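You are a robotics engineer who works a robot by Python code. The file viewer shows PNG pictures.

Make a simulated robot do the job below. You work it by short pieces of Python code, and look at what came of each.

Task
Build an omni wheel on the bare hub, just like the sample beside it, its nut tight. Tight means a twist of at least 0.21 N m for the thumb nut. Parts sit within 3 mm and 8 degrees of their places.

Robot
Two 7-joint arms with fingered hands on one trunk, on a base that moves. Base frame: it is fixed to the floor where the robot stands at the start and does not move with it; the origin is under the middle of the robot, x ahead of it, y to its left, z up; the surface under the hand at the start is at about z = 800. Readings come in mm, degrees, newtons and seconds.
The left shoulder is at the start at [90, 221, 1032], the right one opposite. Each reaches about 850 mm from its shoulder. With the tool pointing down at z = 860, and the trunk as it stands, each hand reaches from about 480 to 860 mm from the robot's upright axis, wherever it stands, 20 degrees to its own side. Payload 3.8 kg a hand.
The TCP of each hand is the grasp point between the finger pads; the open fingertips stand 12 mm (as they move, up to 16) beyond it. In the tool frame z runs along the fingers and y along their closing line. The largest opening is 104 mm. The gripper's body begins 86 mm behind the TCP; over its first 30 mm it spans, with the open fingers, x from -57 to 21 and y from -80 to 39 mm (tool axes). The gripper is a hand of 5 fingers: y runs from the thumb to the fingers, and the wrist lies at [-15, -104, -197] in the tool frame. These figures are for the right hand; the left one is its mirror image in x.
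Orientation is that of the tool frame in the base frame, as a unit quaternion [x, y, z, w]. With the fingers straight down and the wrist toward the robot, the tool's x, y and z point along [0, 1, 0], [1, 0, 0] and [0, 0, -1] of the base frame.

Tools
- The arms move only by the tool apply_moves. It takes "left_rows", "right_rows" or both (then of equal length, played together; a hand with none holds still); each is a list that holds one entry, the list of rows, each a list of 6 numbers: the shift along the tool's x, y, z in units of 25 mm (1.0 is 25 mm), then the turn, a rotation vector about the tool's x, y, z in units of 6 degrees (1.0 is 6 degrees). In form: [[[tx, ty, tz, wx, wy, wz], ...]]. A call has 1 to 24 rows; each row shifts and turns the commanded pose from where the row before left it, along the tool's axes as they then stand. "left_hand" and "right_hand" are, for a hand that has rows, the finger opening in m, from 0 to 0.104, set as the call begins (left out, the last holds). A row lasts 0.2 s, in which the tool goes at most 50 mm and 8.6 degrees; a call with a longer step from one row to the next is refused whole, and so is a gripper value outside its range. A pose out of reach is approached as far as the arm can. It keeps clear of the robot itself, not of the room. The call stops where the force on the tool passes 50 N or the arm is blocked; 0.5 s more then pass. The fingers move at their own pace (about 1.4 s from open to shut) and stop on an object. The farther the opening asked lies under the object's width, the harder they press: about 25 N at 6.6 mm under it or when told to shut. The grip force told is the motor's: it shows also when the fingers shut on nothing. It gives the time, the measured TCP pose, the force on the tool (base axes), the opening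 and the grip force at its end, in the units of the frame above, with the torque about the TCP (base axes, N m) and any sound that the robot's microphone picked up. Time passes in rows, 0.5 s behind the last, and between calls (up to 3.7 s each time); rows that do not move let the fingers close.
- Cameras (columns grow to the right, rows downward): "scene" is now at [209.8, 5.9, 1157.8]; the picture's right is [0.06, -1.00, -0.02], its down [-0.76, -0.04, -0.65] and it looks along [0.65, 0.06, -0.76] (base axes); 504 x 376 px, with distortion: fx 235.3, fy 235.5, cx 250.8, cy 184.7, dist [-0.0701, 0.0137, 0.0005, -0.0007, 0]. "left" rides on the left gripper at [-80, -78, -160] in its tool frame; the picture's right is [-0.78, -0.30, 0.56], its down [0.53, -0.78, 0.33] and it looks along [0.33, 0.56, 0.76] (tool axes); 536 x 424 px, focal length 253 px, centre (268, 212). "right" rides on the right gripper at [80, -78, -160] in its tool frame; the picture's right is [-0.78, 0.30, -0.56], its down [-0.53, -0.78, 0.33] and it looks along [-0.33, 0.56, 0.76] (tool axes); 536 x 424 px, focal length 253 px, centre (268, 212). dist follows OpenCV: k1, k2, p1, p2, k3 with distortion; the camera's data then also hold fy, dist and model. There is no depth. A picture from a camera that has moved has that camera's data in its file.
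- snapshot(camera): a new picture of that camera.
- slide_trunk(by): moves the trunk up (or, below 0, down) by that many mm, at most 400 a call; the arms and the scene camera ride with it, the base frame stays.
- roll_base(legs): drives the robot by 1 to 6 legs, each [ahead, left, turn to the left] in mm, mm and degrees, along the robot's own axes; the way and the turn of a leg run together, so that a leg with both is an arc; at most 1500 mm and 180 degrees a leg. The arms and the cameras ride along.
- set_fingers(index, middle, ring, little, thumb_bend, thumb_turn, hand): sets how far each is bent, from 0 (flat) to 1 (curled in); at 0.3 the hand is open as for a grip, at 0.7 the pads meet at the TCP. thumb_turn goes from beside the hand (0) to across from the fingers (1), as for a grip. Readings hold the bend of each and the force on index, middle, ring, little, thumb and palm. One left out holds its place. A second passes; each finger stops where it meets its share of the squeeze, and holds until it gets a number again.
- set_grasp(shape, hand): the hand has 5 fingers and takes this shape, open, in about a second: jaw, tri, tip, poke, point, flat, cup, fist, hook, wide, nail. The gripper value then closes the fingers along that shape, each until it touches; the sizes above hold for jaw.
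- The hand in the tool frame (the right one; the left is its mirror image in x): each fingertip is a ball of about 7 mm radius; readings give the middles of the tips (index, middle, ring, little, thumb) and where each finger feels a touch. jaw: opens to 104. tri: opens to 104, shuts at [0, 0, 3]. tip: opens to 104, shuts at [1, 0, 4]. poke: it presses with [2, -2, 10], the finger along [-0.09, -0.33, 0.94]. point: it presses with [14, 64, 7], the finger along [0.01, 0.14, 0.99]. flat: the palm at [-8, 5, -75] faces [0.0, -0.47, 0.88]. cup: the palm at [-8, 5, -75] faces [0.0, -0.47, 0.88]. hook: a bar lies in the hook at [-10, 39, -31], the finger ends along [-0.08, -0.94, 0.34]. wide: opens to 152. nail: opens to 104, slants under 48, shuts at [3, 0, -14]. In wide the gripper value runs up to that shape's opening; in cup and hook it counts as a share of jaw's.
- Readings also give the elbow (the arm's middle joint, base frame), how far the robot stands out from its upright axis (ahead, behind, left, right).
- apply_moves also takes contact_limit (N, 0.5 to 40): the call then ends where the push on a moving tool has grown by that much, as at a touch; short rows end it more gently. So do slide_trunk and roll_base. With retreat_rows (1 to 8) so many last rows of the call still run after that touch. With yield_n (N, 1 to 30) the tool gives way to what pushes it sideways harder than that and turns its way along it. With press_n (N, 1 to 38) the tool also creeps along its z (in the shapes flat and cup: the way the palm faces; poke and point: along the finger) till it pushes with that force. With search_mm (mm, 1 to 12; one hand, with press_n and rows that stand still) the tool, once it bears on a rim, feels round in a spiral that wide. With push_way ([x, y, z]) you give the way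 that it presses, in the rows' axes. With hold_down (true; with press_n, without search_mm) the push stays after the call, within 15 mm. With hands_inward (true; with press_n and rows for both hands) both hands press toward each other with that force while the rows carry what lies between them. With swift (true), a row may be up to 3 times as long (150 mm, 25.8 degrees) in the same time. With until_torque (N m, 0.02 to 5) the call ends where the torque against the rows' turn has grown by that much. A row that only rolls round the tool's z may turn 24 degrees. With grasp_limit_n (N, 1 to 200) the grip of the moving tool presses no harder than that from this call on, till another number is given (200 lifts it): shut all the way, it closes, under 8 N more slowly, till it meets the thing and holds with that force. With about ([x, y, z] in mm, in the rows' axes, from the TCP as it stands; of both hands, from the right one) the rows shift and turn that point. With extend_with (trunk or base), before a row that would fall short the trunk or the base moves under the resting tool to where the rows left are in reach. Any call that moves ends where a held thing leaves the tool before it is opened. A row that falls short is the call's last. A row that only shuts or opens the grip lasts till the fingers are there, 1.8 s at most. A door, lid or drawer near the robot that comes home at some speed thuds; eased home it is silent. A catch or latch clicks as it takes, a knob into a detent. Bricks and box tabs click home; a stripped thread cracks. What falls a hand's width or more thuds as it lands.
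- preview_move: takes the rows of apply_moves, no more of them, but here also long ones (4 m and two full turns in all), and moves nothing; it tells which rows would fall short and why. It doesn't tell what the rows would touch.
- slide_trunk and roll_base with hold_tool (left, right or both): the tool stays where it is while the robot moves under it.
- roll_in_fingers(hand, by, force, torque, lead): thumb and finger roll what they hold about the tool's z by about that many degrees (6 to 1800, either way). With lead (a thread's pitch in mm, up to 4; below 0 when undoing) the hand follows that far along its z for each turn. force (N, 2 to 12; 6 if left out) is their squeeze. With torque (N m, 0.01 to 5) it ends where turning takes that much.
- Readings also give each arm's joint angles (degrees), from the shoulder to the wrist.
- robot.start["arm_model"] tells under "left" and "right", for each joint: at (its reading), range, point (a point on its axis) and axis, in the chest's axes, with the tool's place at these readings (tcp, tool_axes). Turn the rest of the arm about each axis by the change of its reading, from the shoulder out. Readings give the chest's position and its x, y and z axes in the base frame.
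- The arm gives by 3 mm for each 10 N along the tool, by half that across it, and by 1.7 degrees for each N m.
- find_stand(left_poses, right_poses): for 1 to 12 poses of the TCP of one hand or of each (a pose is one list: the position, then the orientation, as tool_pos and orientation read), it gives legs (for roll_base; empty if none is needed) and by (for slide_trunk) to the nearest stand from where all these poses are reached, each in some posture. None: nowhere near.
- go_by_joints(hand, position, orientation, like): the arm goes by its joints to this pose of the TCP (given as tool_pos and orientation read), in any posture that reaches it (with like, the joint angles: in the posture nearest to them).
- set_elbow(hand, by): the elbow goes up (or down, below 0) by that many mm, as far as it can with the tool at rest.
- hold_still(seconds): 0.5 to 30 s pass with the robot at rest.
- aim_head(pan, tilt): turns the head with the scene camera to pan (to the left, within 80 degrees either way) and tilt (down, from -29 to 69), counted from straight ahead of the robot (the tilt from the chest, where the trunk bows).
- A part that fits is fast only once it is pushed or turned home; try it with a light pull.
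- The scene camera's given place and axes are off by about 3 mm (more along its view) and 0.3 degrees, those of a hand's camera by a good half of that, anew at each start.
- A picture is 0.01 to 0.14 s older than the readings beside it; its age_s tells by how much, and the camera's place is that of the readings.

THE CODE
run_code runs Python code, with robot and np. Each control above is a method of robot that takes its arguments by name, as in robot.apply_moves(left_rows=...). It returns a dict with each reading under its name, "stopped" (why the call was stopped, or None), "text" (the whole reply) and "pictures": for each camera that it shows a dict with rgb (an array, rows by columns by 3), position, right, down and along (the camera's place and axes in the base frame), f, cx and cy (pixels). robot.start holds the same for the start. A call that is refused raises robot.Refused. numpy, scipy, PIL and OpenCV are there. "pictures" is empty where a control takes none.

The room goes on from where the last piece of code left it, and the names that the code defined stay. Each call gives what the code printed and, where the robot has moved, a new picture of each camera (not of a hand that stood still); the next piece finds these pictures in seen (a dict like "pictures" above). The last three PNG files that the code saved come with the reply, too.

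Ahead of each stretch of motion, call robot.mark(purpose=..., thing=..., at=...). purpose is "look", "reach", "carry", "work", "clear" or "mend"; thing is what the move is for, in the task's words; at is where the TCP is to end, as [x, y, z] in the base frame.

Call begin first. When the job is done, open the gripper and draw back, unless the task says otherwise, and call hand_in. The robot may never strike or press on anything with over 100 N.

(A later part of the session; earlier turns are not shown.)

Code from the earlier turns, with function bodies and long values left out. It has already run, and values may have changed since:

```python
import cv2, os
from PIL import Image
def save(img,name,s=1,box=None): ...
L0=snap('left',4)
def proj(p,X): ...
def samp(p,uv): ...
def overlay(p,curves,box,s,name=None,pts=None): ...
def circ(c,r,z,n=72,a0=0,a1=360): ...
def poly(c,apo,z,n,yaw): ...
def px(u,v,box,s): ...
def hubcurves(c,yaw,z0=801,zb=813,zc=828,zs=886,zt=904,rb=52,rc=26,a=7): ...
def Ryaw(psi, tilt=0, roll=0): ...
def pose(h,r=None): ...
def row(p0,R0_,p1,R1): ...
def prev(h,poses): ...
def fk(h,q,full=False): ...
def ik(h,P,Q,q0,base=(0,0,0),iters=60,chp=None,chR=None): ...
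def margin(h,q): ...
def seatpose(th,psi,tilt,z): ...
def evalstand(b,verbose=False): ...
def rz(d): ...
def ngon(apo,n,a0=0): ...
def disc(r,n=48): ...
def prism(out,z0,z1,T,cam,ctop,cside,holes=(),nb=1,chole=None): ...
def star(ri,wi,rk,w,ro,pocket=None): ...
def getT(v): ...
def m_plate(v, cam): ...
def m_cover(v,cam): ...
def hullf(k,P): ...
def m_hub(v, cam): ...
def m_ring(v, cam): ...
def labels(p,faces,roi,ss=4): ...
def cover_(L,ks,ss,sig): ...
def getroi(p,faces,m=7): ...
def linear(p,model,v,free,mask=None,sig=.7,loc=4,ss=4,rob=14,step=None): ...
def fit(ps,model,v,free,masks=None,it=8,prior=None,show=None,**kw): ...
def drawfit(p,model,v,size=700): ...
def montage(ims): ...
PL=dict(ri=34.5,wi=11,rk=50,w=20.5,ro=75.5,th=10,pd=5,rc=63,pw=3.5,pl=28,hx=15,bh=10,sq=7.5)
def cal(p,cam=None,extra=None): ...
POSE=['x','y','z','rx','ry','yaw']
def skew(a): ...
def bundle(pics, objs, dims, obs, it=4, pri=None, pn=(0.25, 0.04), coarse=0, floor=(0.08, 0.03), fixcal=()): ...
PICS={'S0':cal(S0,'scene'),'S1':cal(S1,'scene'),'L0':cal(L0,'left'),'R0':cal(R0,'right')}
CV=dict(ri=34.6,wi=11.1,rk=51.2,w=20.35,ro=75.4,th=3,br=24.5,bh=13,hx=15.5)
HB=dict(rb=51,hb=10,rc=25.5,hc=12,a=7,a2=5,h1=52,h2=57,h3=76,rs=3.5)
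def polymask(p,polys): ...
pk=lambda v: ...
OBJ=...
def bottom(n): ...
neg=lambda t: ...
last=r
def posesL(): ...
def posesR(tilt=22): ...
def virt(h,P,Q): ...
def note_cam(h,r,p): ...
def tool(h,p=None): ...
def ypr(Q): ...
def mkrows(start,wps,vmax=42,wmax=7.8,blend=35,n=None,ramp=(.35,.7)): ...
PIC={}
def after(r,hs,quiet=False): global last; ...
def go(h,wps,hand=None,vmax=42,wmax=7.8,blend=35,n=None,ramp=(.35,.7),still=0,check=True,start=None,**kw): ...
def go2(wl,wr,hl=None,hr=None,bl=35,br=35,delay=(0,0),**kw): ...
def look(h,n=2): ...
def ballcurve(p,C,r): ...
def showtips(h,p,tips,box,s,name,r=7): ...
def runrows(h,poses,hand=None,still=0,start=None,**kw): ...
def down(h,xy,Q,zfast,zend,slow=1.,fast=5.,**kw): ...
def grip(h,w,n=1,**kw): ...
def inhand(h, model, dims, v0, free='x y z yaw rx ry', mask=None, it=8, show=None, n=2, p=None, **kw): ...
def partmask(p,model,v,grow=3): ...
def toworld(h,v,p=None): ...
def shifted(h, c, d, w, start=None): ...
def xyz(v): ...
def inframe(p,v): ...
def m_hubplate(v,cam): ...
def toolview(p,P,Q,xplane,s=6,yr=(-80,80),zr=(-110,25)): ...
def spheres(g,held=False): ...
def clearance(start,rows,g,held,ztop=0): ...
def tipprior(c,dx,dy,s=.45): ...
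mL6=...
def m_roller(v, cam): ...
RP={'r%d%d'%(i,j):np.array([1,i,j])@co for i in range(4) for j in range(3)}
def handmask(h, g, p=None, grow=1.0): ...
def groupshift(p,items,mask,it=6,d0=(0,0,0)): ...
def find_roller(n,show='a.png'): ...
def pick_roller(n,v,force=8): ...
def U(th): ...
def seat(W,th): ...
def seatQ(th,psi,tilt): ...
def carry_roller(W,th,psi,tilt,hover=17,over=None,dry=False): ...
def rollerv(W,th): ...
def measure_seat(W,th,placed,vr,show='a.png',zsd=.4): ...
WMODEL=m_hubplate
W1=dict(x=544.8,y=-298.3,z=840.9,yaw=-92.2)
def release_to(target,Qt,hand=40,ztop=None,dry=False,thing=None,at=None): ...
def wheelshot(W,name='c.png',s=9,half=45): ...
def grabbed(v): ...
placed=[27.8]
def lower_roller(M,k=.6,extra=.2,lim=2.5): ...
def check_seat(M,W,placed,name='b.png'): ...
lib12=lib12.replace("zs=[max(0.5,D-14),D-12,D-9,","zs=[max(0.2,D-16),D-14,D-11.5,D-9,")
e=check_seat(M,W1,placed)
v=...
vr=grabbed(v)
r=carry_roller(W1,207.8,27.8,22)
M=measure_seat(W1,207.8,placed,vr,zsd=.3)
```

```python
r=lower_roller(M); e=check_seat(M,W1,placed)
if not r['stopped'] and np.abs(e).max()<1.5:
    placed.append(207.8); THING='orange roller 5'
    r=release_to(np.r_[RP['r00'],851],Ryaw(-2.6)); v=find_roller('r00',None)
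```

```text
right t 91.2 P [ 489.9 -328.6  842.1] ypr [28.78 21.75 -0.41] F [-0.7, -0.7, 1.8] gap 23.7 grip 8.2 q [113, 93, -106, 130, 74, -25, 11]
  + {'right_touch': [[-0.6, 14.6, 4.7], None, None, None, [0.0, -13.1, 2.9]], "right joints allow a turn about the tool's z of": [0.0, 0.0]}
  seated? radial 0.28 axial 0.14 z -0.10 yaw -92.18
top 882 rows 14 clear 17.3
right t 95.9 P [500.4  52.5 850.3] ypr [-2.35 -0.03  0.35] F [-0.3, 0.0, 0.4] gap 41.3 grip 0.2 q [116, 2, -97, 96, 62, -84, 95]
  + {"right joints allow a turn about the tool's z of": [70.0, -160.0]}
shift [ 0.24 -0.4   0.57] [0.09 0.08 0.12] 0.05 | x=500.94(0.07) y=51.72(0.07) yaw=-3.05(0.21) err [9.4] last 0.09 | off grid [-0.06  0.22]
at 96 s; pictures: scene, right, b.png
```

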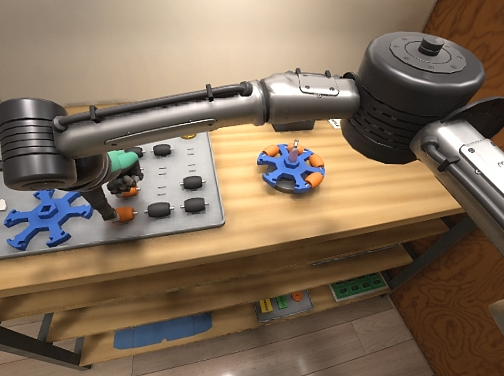

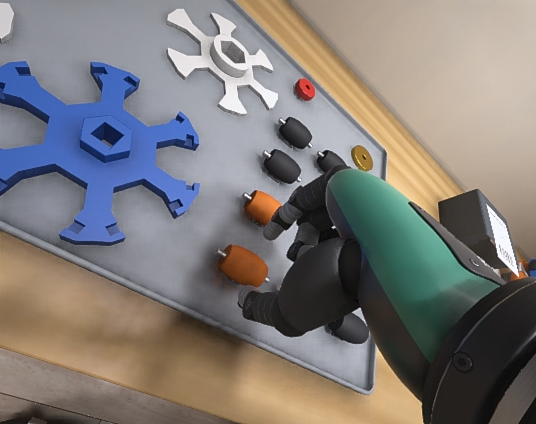

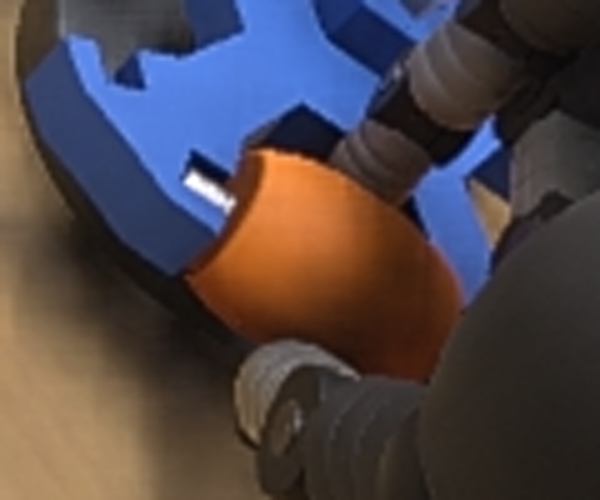

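```python
r=pick_roller('r00',v); vr=grabbed(v)
r=carry_roller(W1,147.8,-32.2,22)
M=measure_seat(W1,147.8,placed,vr,zsd=.3)
```

```text
right t 97.4 P [500.7  52.1 823.2] ypr [-2.99 -0.12 -0.17] F [-0.4, -0.2, 0.1] gap 41.3 grip 0.1 q [113, 2, -99, 95, 60, -84, 96]
  + {"right joints allow a turn about the tool's z of": [70.0, -160.0]}
right t 98.9 P [501.   52.2 822.8] ypr [-3.   -0.13 -0.17] F [0.9, -0.3, 0.4] gap 24.5 grip 7.9 q [113, 1, -99, 95, 59, -84, 96]
  + {'left_mean force': [-0.02, 0.06, 0.15], 'right_mean force': [0.23, -0.1, 0.17], 'right_touch': [[-0.2, 13.4, 3.9], None, None, None, [0.1, -14.1, 3.3]], "right joints allow a turn about the tool's z of": [70.0, -160.0]}
  tips [0.2, 17.1, 3.7] [-7.7, -3.0, -56.0] [0.1, -19.0, 2.9] ff [7.5, 0.0, 0.0, 0.1, 7.2, 0.0]
  axis under TCP by 4.45 (0.07)
  in hand: x=-0.94(0.14) y=-0.12(0.13) z=-4.54(0.19) yaw=-1.18(0.28) rx=-1.25(0.39) err [8.0] last 0.28
top 897 rows 12 clear (np.float64(42.3), np.float64(22.7))
right t 101.8 P [ 489.4 -265.2  859.6] ypr [-31.93  22.07   0.1 ] F [0.0, 0.2, -0.1] gap 23.1 grip 7.5 q [125, 48, -115, 136, 38, -100, 116]
  + {'right_touch': [[0.3, 13.7, 4.3], None, None, None, [0.2, -14.1, 3.3]], "right joints allow a turn about the tool's z of": [60.0, -280.0]}
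  in hand: x=-1.15(0.20) y=0.40(0.16) z=-4.48(0.25) yaw=-3.40(0.41) rx=-1.50(0.74) err [13.7] last 0.22
  plate x=543.47(0.15) y=-296.89(0.12) z=842.08(0.13) yaw=-93.10(0.09) err [12.1] last 0.15
  to seat: radial 0.77 axial -2.62 z -16.88 rot [ 0.01 -0.01  2.55]
at 102 s; pictures: scene, right, a.png
```

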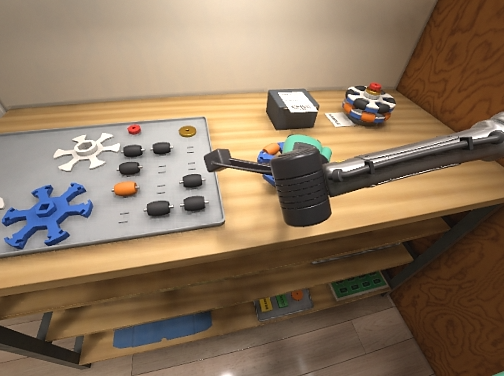

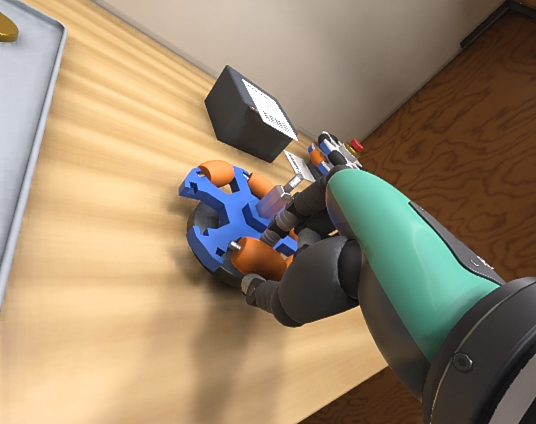

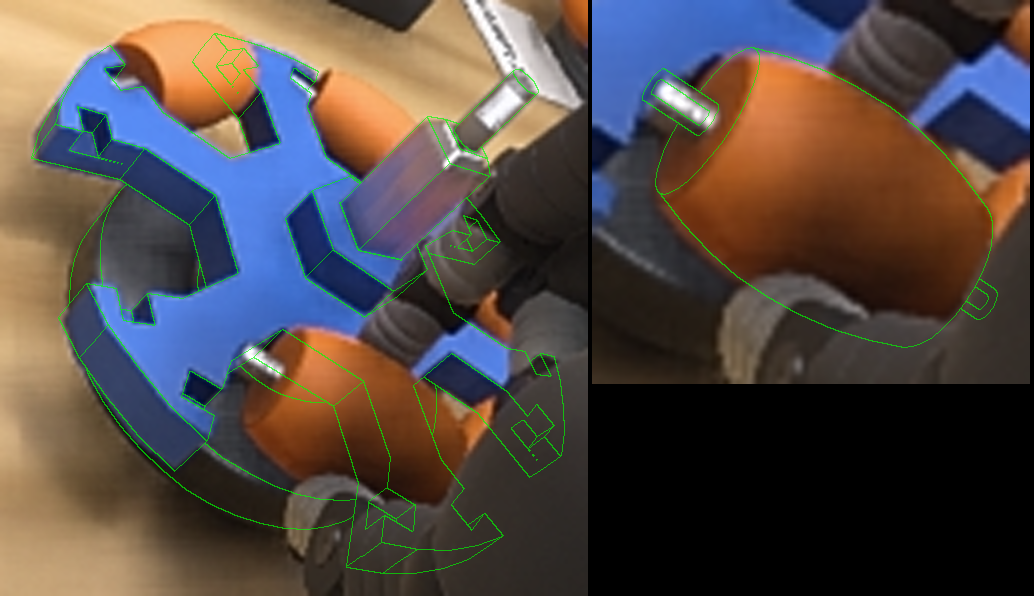

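```python
r=lower_roller(M); e=check_seat(M,W1,placed)
if not r['stopped'] and np.abs(e).max()<1.5:
    placed.append(147.8); THING='orange roller 6'
    r=release_to(np.r_[RP['r10'],851],Ryaw(-2.6)); v=find_roller('r10',None)
```

```text
right t 104.1 P [ 492.8 -262.1  842.8] ypr [-30.41  22.05   0.12] F [-0.4, -0.2, 1.8] gap 23.5 grip 8.0 q [123, 48, -116, 136, 35, -99, 117]
STOPPED stopped in row 8 (right hand): the force on the tool changed by as much as was asked; the commanded pose now lies on the row's line, as far along as the tool got
  + {'right_touch': [[1.1, 13.6, 3.2], None, None, None, [0.0, -13.5, 2.7]], "right joints allow a turn about the tool's z of": [60.0, -280.0], 'stopped in row 8 (right hand)': "the force on the tool changed by as much as was asked; the commanded pose now lies on the row's line, as far along as the tool got"}
  seated? radial 1.19 axial 0.87 z 0.06 yaw -93.01
at 104 s; pictures: scene, right, b.png
```

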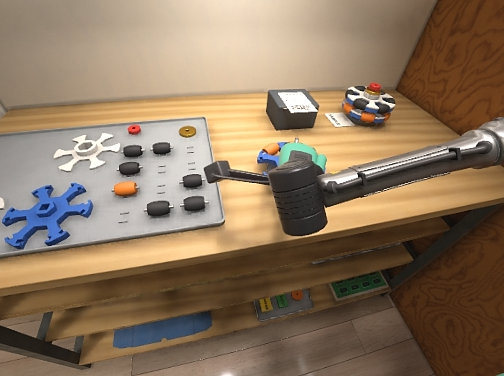

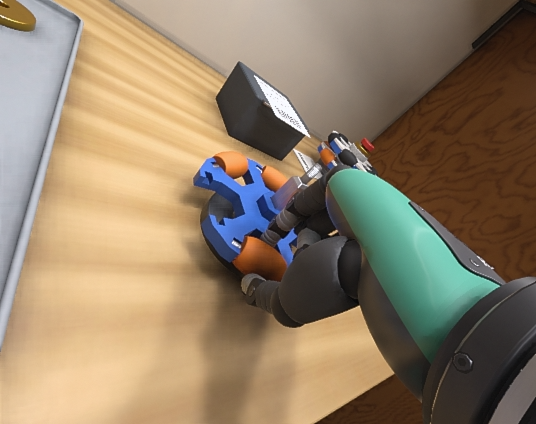

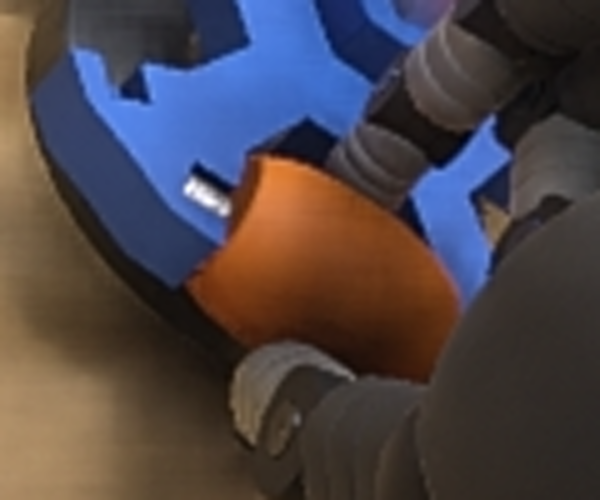

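```python
placed.append(147.8); THING='orange roller 6'
r=release_to(np.r_[RP['r10'],851],Ryaw(-2.6)); v=find_roller('r10',None)
_=wheelshot(W1)
assert np.linalg.norm(xyz(v)[:2]-RP['r10'])<5
r=pick_roller('r10',v); vr=grabbed(v)
r=carry_roller(W1,87.8,87.8,25)
M=measure_seat(W1,87.8,placed,vr,zsd=.3)
```

```text
top 883 rows 13 clear 18.4
right t 108.0 P [562.1  48.6 851.2] ypr [-2.61  0.31 -0.05] F [0.2, -0.4, -0.4] gap 41.6 grip 0.1 q [115, 0, -97, 83, 62, -80, 86]
  + {"right joints allow a turn about the tool's z of": [50.0, -120.0]}
shift [-0.34 -0.96  1.97] [0.03 0.07 0.08] 0.01 | x=562.78(0.06) y=48.24(0.06) yaw=-2.94(0.18) err [9.6] last 0.10 | off grid [ 0.11 -0.1 ]
right t 109.5 P [562.8  46.9 822.3] ypr [-2.71 -0.22  0.02] F [-0.6, 0.1, -0.9] gap 41.6 grip 0.1 q [113, 0, -99, 83, 60, -78, 87]
  + {"right joints allow a turn about the tool's z of": [50.0, -120.0]}
right t 111.0 P [562.9  46.9 821.9] ypr [-2.7  -0.21  0.01] F [-0.1, -0.1, 0.2] gap 24.3 grip 8.3 q [113, 0, -99, 83, 60, -78, 87]
  + {'left_mean force': [0.11, -0.21, -0.11], 'right_mean force': [0.37, -0.15, -0.11], 'right_touch': [[-0.3, 14.4, 3.7], None, None, None, [0.3, -12.7, 2.5]], "right joints allow a turn about the tool's z of": [50.0, -120.0]}
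  tips [0.8, 18.7, 4.3] [-8.7, -2.9, -54.7] [-0.2, -19.3, 2.8] ff [6.4, 0.0, 0.1, 0.0, 6.2, 0.0]
  axis under TCP by 3.84 (0.03)
  in hand: x=-0.30(0.15) y=0.95(0.13) z=-3.85(0.23) yaw=0.52(0.25) rx=0.33(0.43) err [8.7] last 0.07
top 897 rows 17 clear (np.float64(42.6), np.float64(24.1))
right t 114.8 P [ 549.2 -232.1  858.2] ypr [ 87.71 -25.07   0.25] F [0.1, -0.8, -1.3] gap 24.2 grip 7.8 q [111, 37, -88, 84, 102, -86, -44]
  + {'right_touch': [[-0.7, 13.3, 3.7], None, None, None, [-0.2, -12.7, 2.9]], "right joints allow a turn about the tool's z of": [210.0, -80.0]}
  in hand: x=-0.41(0.20) y=1.25(0.16) z=-3.92(0.25) yaw=0.49(0.46) rx=-1.58(0.47) err [14.6] last 0.09
  plate x=546.60(0.03) y=-296.47(0.03) z=841.65(0.07) yaw=-92.60(0.04) err [11.9] last 0.01
  to seat: radial 0.41 axial -1.60 z -17.10 rot [ 0.04  0.98 -1.41]
at 115 s; pictures: scene, right, c.png, a.png
```

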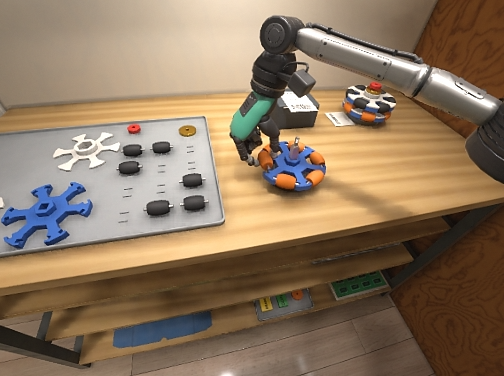

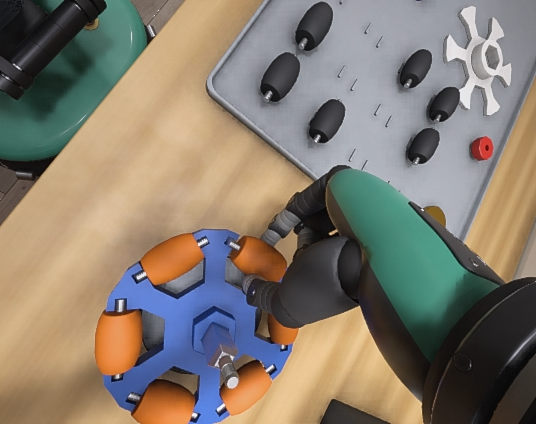

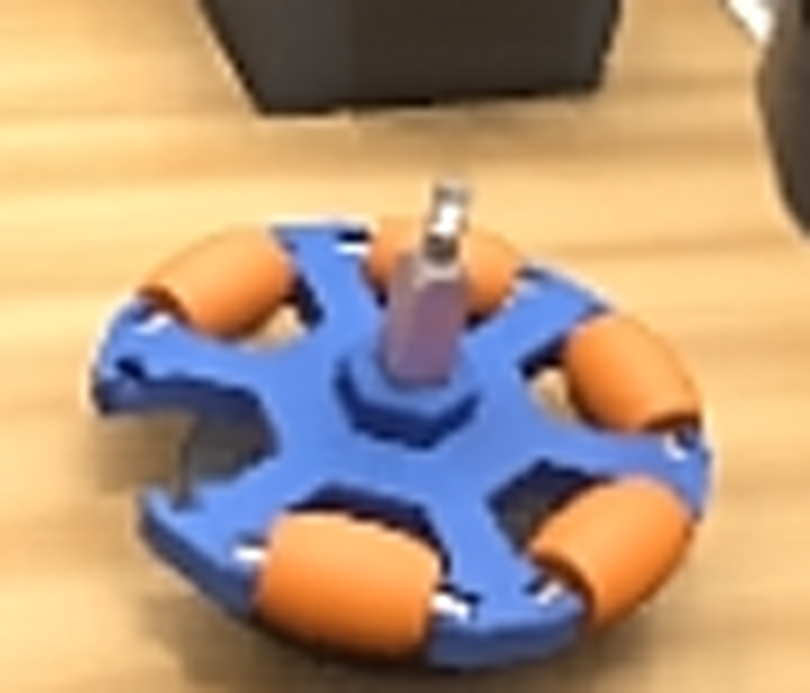

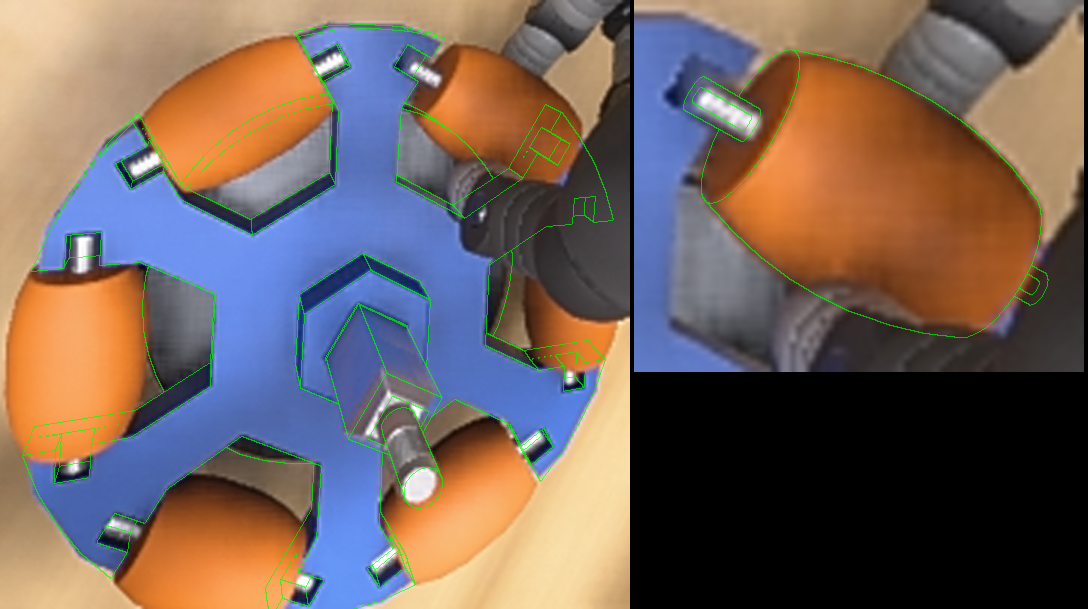

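```python
r=lower_roller(M); e=check_seat(M,W1,placed)
assert np.abs(e).max()<1.5
placed.append(87.8)
def release_park(top=952):
    st=tool('right'); P,Q=st; B=P-Q[:,2]*30; PK=np.array([520,-480,950.])
    wps=[(B,Q),((B[0],B[1],top),Q),(PK,Ryaw(30))]
    rows=[[0.]*6]+mkrows(st,wps,blend=[14,30],ramp=(.25,.6)); c=clearance(st,rows,40,False,0); print(len(rows),c); assert c[0]>10
    pv=robot.preview_move(right_rows=[rows])['text']; assert 'every row is in reach' in pv,pv
    robot.mark(purpose="clear",thing=THING,at=PK.tolist())
    return after(robot.apply_moves(right_rows=[rows],right_hand=.04),['right'])
r=release_park()
p=look('right',3); PICS['R6']=p
m=np.ones(p['rgb'].shape[:2],np.uint8)
for t_ in placed: m=m*partmask(p,m_roller,rollerv(W1,t_),4)
wR=fit(p,WMODEL,dict(PL,**W1),'x y z yaw rx ry',m,it=9); print(wR['_txt'])
save(p['rgb'],'a.png',6,(55,70,215,200))
# the left hand's view of the cover
p=look('left',2); print(tool('left',p)[0])
vc=fit(p,m_cover,dict(CV,**OBJ['cA']['v']),'x y z yaw',mL6,it=9); print(vc['_txt'])
```

```text
right t 116.7 P [ 550.6 -232.8  841.8] ypr [ 87.09 -24.91   0.73] F [0.2, 0.0, 1.1] gap 23.9 grip 7.9 q [109, 36, -89, 84, 101, -85, -44]
  + {'right_touch': [[0.0, 14.2, 4.2], None, None, None, [0.0, -12.4, 3.0]], "right joints allow a turn about the tool's z of": [210.0, -70.0]}
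  seated? radial -0.61 axial -0.67 z -0.32 yaw -92.82
14 (np.float64(21.4), np.float64(819.9))
right t 120.8 P [ 519.4 -480.2  949.1] ypr [30.06 -0.09  0.14] F [0.0, 0.3, 0.5] gap 40.6 grip 0.0 q [112, 80, -78, 94, 105, -72, -20]
  + {"right joints allow a turn about the tool's z of": [180.0, -80.0]}
x=545.76(0.07) y=-296.29(0.08) z=841.84(0.15) yaw=-92.88(0.07) rx=-0.36(0.10) ry=0.18(0.10) err [11.3] last 0.12
[548.98608822 352.28960882 890.36490157]
x=552.61(0.03) y=351.20(0.02) z=807.92(0.06) yaw=29.22(0.02) err [8.5] last 0.06
at 121 s; pictures: scene, right, b.png, a.png
```

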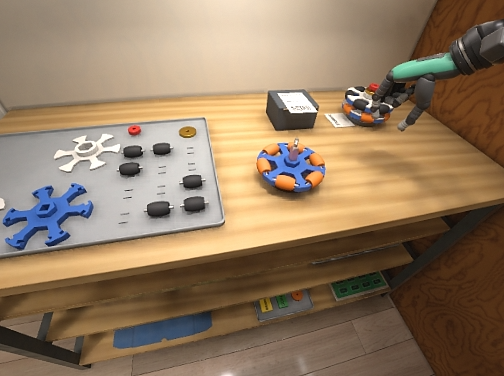

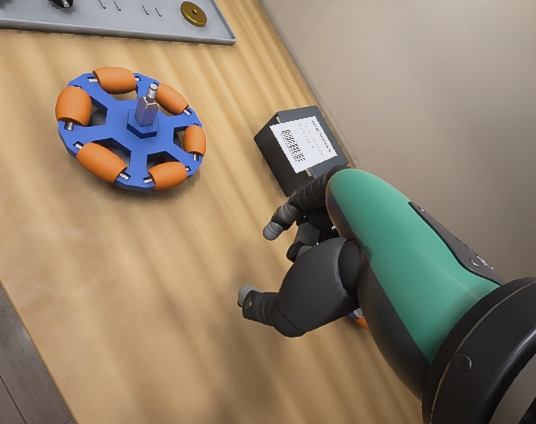

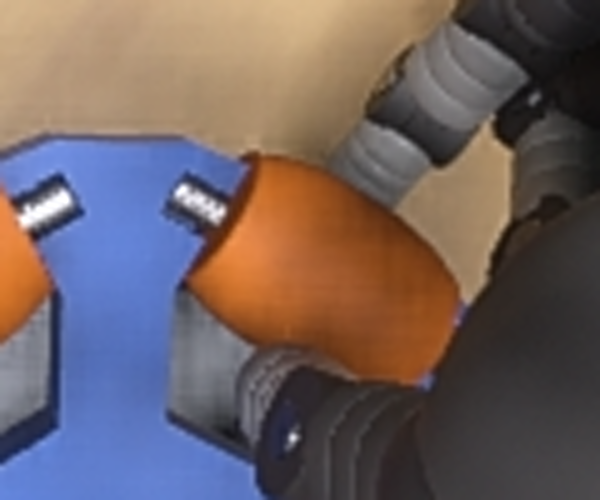

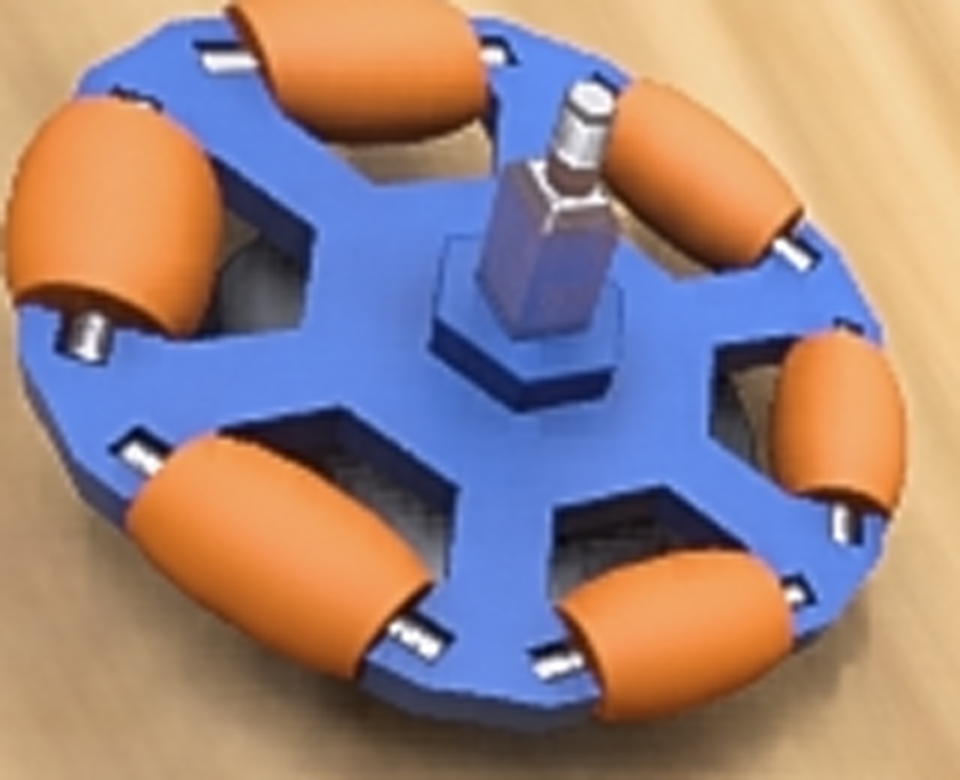

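```python
robot.mark(purpose="reach",thing="first white cover",at=[552.6,351.2,821])
st=tool('left'); P=st[0]; Q=Ryaw(-42); T=xyz(vc)+[0,0,13.4]-Q@np.array([0.2,-0.4,0])
ps=[(np.r_[P[:2]+(T[:2]-P[:2])*a,P[2]+(T[2]-P[2])*b],Q) for a,b in ((.3,.1),(.8,.35),(1,.62),(1,.82),(1,.94),(1,1))]
r=runrows('left',ps,start=st); assert not r['stopped']
r=grip('left',30,n=3,grasp_limit_n=11)
mLc=polymask(L0,[[(0,424),(0,250),(190,160),(245,174),(268,194),(283,224),(276,238),(260,248),(243,243),(232,252),(262,288),(292,284),(305,300),(296,324),(250,342),(180,312),(120,390),(110,424)]])
vh=inhand('left',m_cover,CV,dict(x=-0.4,y=0,z=-13.4,yaw=29.2+42-60),mask=mLc,show='a.png')
```

```text
left t 122.3 P [552.9 351.1 820.8] ypr [-41.86  -0.06  -0.22] F [-1.0, -0.4, 0.1] gap 61.0 grip 0.0 q [90, 88, -76, 92, 113, -58, -42]
  + {"left joints allow a turn about the tool's z of": [130.0, -200.0]}
left t 123.9 P [552.8 351.1 821.1] ypr [-4.185e+01 -3.000e-02 -2.000e-01] F [-0.1, 0.4, 0.0] gap 41.2 grip 10.7 q [90, 88, -76, 92, 113, -58, -42]
  + {'left_mean force': [0.16, -0.22, 0.04], 'left_touch': [[-7.1, 23.1, 3.4], [7.6, 23.5, 4.3], None, None, [-0.1, -24.1, 3.1]], 'right_mean force': [-0.24, -0.08, 0.08], "left joints allow a turn about the tool's z of": [130.0, -200.0]}
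  tips [-8.8, 28.2, 4.5] [9.5, 28.4, 4.3] [0.2, -28.6, 2.7] ff [5.3, 4.9, 0.0, 0.0, 10.1, 0.0]
  in hand: x=0.84(0.03) y=-0.41(0.02) z=-12.84(0.05) yaw=11.58(0.03) rx=0.27(0.07) ry=-0.21(0.05) err [8.6] last 0.09
at 124 s; pictures: scene, left, a.png
```

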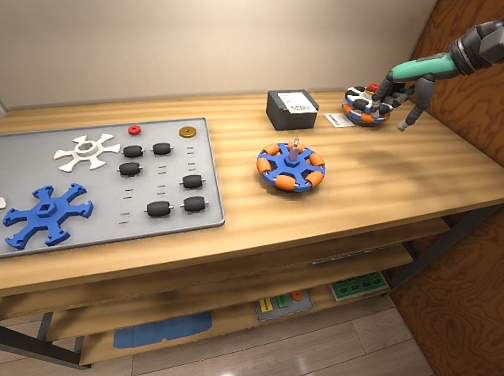

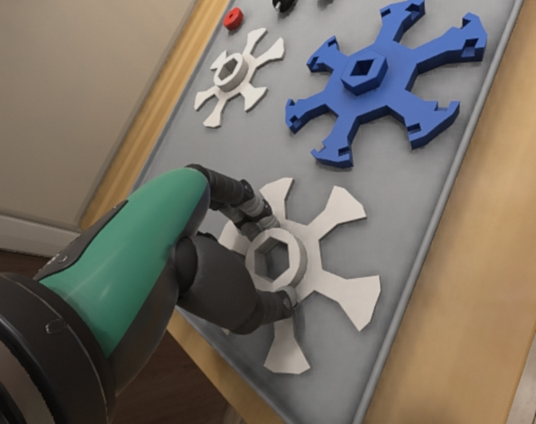

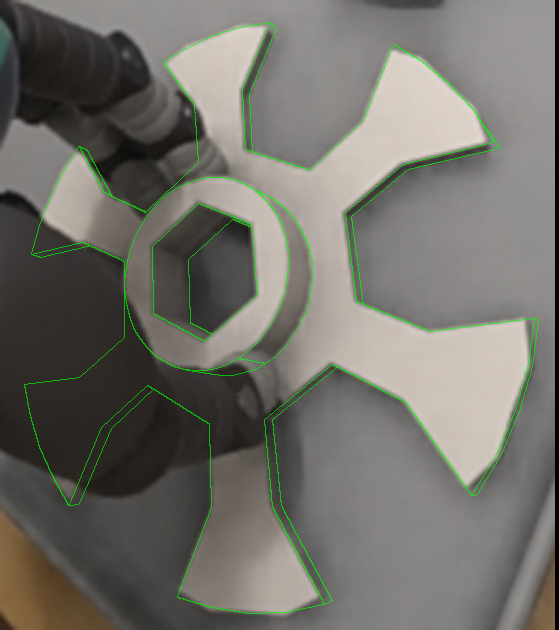

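```python
W1.update(x=545.3,y=-297.3,z=841.4,yaw=-92.8); WC=np.array([W1['x'],W1['y']])
psi=-32.8-vh['yaw']; Q1=Ryaw(psi); T=np.r_[WC,908]-Q1@np.array([vh['y'],vh['x'],0])
robot.mark(purpose="carry",thing="first white cover",at=[round(T[0],1),round(T[1],1),858])
P,Q=tool('left')
r=go('left',[((P[0],P[1],890),Q),((T[0],T[1]+15,950),Q1),((T[0],T[1],930),Q1),(T,Q1)],blend=[45,25,10],vmax=45)
lib13=r'''
def otherhandmask(p,h,g,shift=(0,0,0),grow=3):
    P,Q=tool(h); P=P+shift; S=spheres(g)[:12]; S2=S[:7].copy(); S[:7,0]+=8; S2[:,0]-=10; m=np.ones(p['rgb'].shape[:2],np.uint8)
    for SS,ch in ((S,[(0,1),(1,2),(2,3),(3,4),(4,5),(5,6),(7,8),(8,9),(9,10),(10,11),(6,11)]),(S2,[(0,1),(1,2),(2,3),(3,4),(4,5),(5,6)])):
        SS=SS.copy()
        if h=='left': SS[:,0]*=-1
        for a,b in ch:
            uv=np.vstack([proj(p,ballcurve(p,P+Q@SS[i,:3],SS[i,3]+grow)) for i in (a,b)]); cv2.fillPoly(m,[cv2.convexHull(np.round(uv).astype(np.int32))],0)
    return m
def shaftmask(p,W,z0):
    return partmask(p,lambda v,c:prism(disc(10,12),z0,908,(np.eye(3),np.array([W['x'],W['y'],0])),c,1,1),{},1)
def rel_measure(model,dims,vh,mask,Wref,show='a.png',z0=None):
    vh=inhand('left',model,dims,{k:vh[k] for k in POSE},mask=mask*(1 if z0 is None else shaftmask(look('left',1),Wref,z0)),it=7); w=toworld('left',vh); p=look('right',3)
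    m=otherhandmask(p,'left',last['left_finger_gap'])
    if z0 is not None: m=m*shaftmask(p,Wref,z0)
    u=fit(p,model,dict(dims,**w),'x y z',m,it=9); u=fit(p,model,u,'x y z yaw rx ry',m,it=5)
    print('  left :',{k:round(float(x),2) for k,x in w.items()}); print('  right:',u['_txt'])
    print('  right cam moved',np.round(p['raw']['position']-Wref['_cam'],2),' offset to target',np.round(xyz(Wref)-xyz(u),2),'yaw',round((Wref['yaw']-u['yaw']+30)%60-30,2))
    if show: Image.fromarray(montage([drawfit(p,model,u,640),drawfit(vh['_q'],model,vh,560)])).save(show)
    return vh,w,u
'''
open('lib13.py','w').write(lib13); exec(lib13)
wR['_cam']=PICS['R6']['raw']['position']
vh,w,u=rel_measure(m_cover,CV,vh,mLc,wR)
```

```text
left t 128.2 P [ 542.1 -298.6  904. ] ypr [-44.86   0.14   0.13] F [-0.3, -0.1, -0.4] gap 40.4 grip 10.8 q [113, -2, -86, 72, 73, -65, 38]
  + {'left_touch': [[-7.3, 23.1, 3.5], [8.6, 23.1, 4.1], None, None, [-0.4, -24.6, 3.1]], "left joints allow a turn about the tool's z of": [60.0, -60.0]}
  in hand: x=1.00(0.03) y=-0.07(0.03) z=-12.96(0.05) yaw=11.89(0.03) rx=0.25(0.08) ry=0.11(0.06) err [9.8] last 0.08
  left : {'x': 542.84, 'y': -299.39, 'z': 891.0, 'yaw': -32.96, 'rx': 0.25, 'ry': -0.28}
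  right: x=543.19(0.08) y=-297.73(0.09) z=890.82(0.12) yaw=-33.04(0.05) rx=0.19(0.07) ry=0.16(0.09) err [13.9] last 0.10
  right cam moved [0.3 0.2 0. ]  offset to target [  2.58   1.44 -48.97] yaw 0.16
at 128 s; pictures: scene, left, a.png
```

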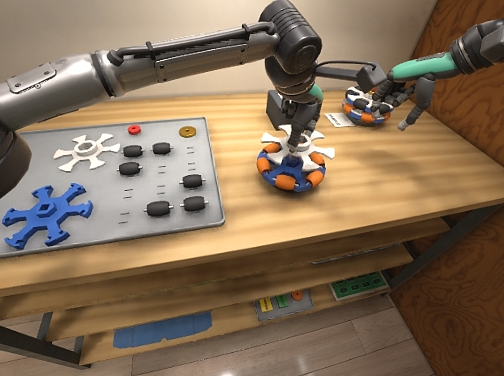

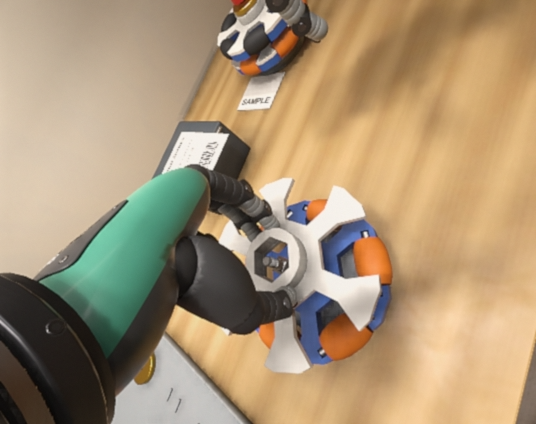

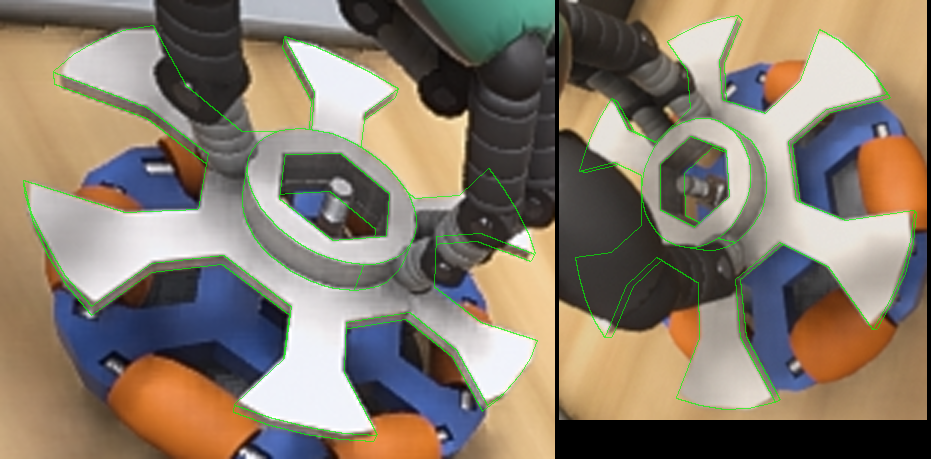

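```python
st=tool('left'); d=xyz(wR)-xyz(u); P1,Q1=shifted('left',xyz(w),(d[0],d[1],0),(-.25,0,0.15),st); D=-d[2]-17.5
r=runrows('left',[(P1-[0,0,D*a],Q1) for a in (.08,.3,.6,.85,1)],start=st)
vh,w,u=rel_measure(m_cover,CV,vh,mLc,wR,z0=872)
def plate_from_left(W,heldmodel,hv,mask,placed,extra=None):
    p=PIC['left']; m=mask*partmask(p,heldmodel,hv,2)*shaftmask(p,W,W['z']+10)
    for t_ in placed: m=m*partmask(p,m_roller,rollerv(W,t_),2)
    return m
p=PIC['left']; m=plate_from_left(W1,m_cover,dict(CV,**w),mLc,[])
def m_layer(v,cam):
    f=m_plate(v,cam); rs=[]
    for k in range(6):
        th=v['yaw']+60*k; rv=rollerv(v,th); rs.append((-np.linalg.norm(xyz(rv)-cam),[(30+k,P) for kk,P in m_roller(rv,cam) if kk==1]))
    return f+[x for d_,l in sorted(rs,key=lambda a:a[0]) for x in l]
for t_ in placed: m=m*partmask(p,m_roller,rollerv(dict(W1,x=w['x'],y=w['y']),t_),2)
wl=fit(p,m_plate,dict(PL,x=w['x'],y=w['y'],z=w['z']+wR['z']-u['z'],yaw=-92.8),'x y yaw',m,it=8,show='b.png'); print(wl['_txt'],'left says',np.round(xyz(wl)-xyz(w),2))
```

```text
left t 129.8 P [ 544.7 -295.6  873.3] ypr [-44.26   0.12   0.18] F [0.5, 0.7, -0.7] gap 40.4 grip 11.5 q [110, -1, -88, 73, 70, -63, 39]
  + {'left_touch': [[-6.6, 23.2, 4.3], [7.9, 23.6, 3.4], None, None, [-0.4, -22.9, 3.0]], "left joints allow a turn about the tool's z of": [70.0, -60.0]}
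  in hand: x=0.93(0.03) y=-0.15(0.03) z=-12.83(0.05) yaw=11.85(0.03) rx=0.05(0.08) ry=0.11(0.06) err [10.7] last 0.04
  left : {'x': 545.3, 'y': -296.38, 'z': 860.5, 'yaw': -32.41, 'rx': 0.15, 'ry': -0.17}
  right: x=545.96(0.09) y=-295.51(0.12) z=860.64(0.16) yaw=-32.73(0.07) rx=0.10(0.11) ry=-0.08(0.13) err [15.4] last 0.05
  right cam moved [ 0.1  0.1 -0.2]  offset to target [ -0.2   -0.78 -18.8 ] yaw -0.15
x=545.10(0.04) y=-296.87(0.07) yaw=-93.21(0.11) err [6.1] last 0.04 left says [ -0.2   -0.49 -18.8 ]
at 130 s; pictures: scene, left, a.png, b.png
```

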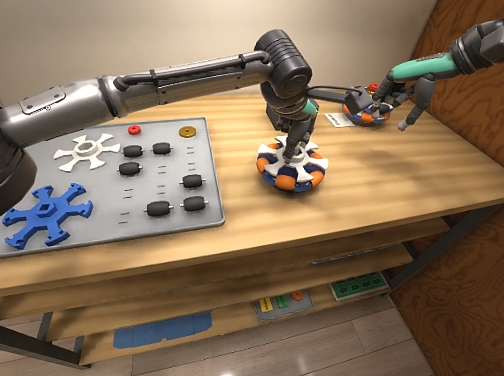

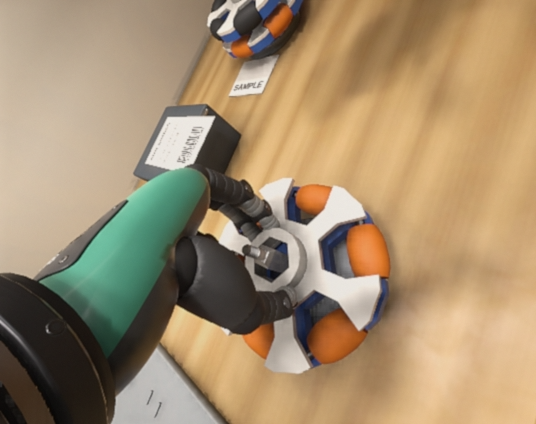

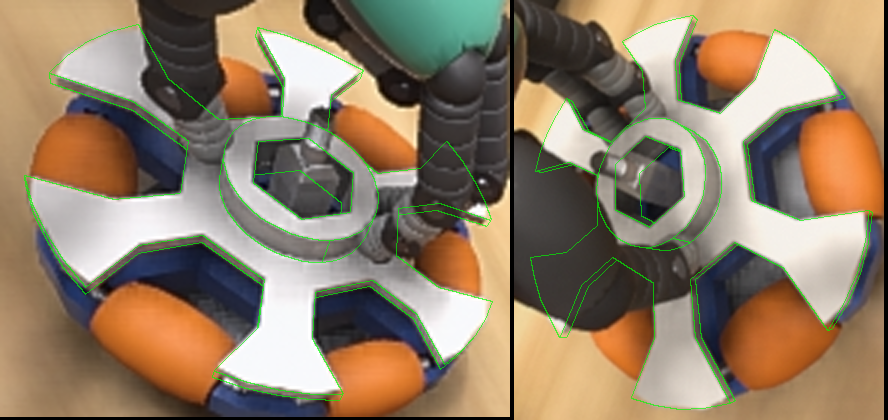

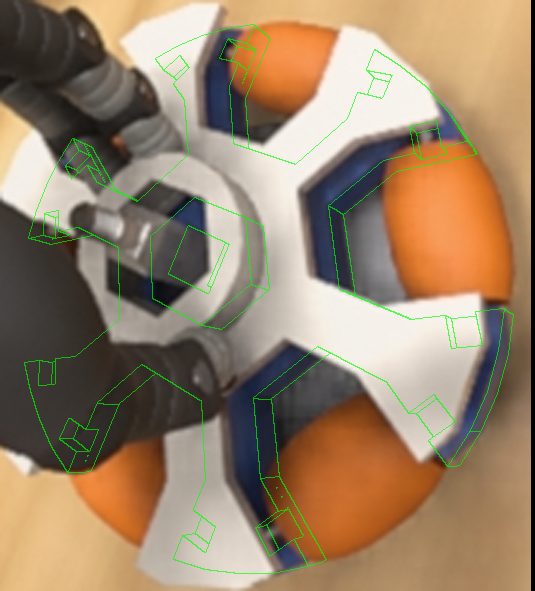

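```python
st=tool('left'); P1,Q1=shifted('left',xyz(w),(-.2,-.62,0),(-.1,.1,-.4),st)
zs=[.5,2,3.5,5,6.5,8,9.5,11,12.5,13.7,14.7,15.5,16.3,17.1]
r=runrows('left',[(P1-[0,0,z],Q1) for z in zs],start=st,contact_limit=4); print(r['left_moment'])
vh,w,u=rel_measure(m_cover,CV,vh,mLc,wR,z0=858)
```

```text
left t 132.9 P [ 544.7 -296.8  858.8] ypr [-44.83   0.22   0.15] F [0.9, 1.6, 2.8] gap 41.1 grip 11.0 q [108, -1, -89, 74, 69, -62, 39]
  + {'left_touch': [[-8.5, 22.9, 4.3], [7.8, 23.6, 4.5], None, None, [-0.9, -24.7, 4.6]], "left joints allow a turn about the tool's z of": [70.0, -60.0]}
[0.02, 0.04, -0.02]
  in hand: x=0.88(0.03) y=-0.36(0.03) z=-12.18(0.07) yaw=11.48(0.03) rx=0.05(0.10) ry=-0.20(0.06) err [11.6] last 0.02
  left : {'x': 545.17, 'y': -297.68, 'z': 846.63, 'yaw': -33.34, 'rx': -0.15, 'ry': -0.44}
  right: x=545.25(0.09) y=-296.59(0.12) z=846.16(0.17) yaw=-33.63(0.09) rx=0.34(0.14) ry=-0.71(0.16) err [16.3] last 0.06
  right cam moved [ 0.   0.3 -0.1]  offset to target [ 0.51  0.29 -4.31] yaw 0.76
at 133 s; pictures: scene, left, a.png
```

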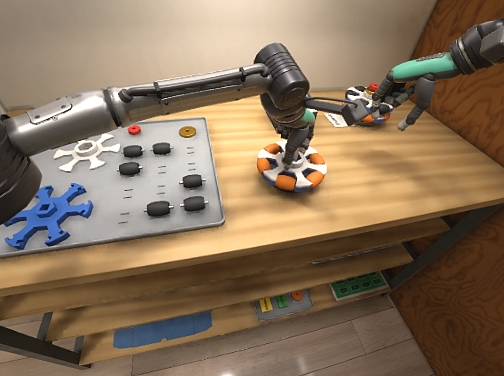

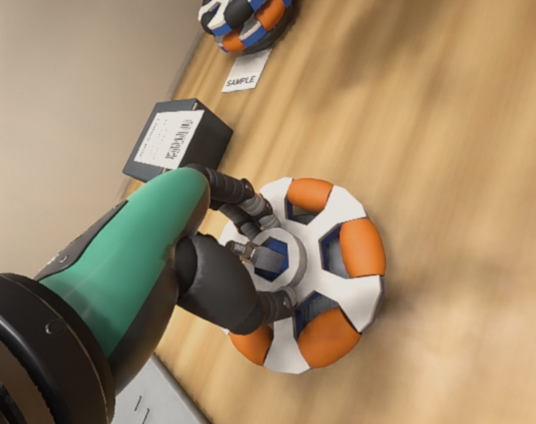

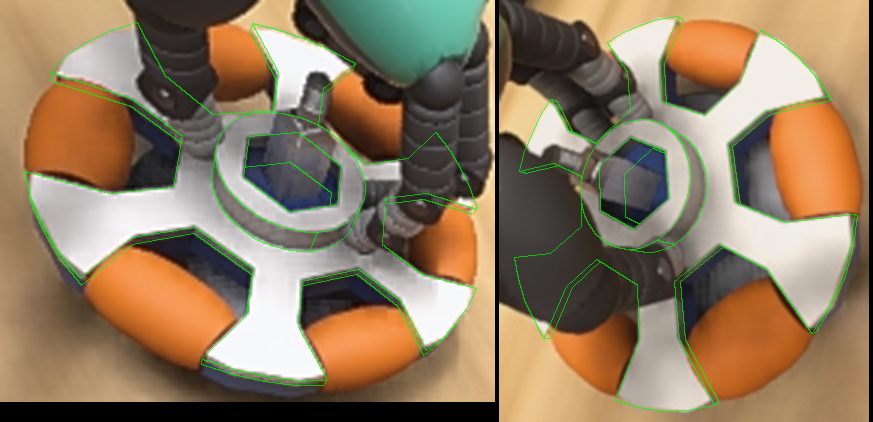

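```python
A=OBJ['pA']['v']
robot.mark(purpose="reach",thing="second blue plate",at=[538,188.9,827])
st=tool('left'); P,Q=st; Qa=Ryaw(-64.5)
rows=[[0.]*6]*1+mkrows(st,[((P[0],P[1],958),Q),((A['x'],A['y']-10,915),Qa),((A['x'],A['y'],858),Qa)],blend=[30,35],vmax=45,ramp=(.2,.6)); print(len(rows),clearance(st,rows,58,False))
pv=robot.preview_move(left_rows=[rows])['text']; assert 'every row' in pv,pv
r=after(robot.apply_moves(left_rows=[rows],left_hand=0.058),['left'])
p=look('right',3); PICS['R7']=p
c1=fit(p,m_cover,dict(CV,x=545.5,y=-296.5,z=846,yaw=-33.2),'x y z yaw rx ry',shaftmask(p,wR,856),it=9); print(c1['_txt']); c1['_cam']=p['raw']['position']
hb=fit(p,m_hub,dict(HB,x=545.6,y=-296.4,z=830.6,yaw=-2.4),'x y',1-shaftmask(p,wR,868),it=6); print('shaft',hb['_txt'])
save(p['rgb'],'a.png',6,(50,60,215,200))
p=look('left',2); va=fit(p,m_plate,dict(PL,**A),'x y z yaw',mL6,it=9,show='b.png'); print(va['_txt'])
```

```text
18 (np.float64(-0.3), np.float64(847.2))
left t 137.7 P [537.4 188.7 858.3] ypr [-64.39   0.07  -0.16] F [-0.9, -0.7, -0.4] gap 57.7 grip 0.0 q [92, 77, -71, 104, 110, -66, -38]
  + {"left joints allow a turn about the tool's z of": [140.0, -190.0]}
x=545.39(0.06) y=-296.49(0.08) z=845.88(0.13) yaw=-33.48(0.07) rx=0.02(0.10) ry=-0.24(0.11) err [16.0] last 0.04
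shaft x=544.46(0.21) y=-297.15(0.24) err [16.0] last 0.03
x=538.01(0.03) y=187.04(0.02) z=815.52(0.06) yaw=-4.59(0.02) err [7.8] last 0.01
at 138 s; pictures: scene, left, a.png, b.png
```

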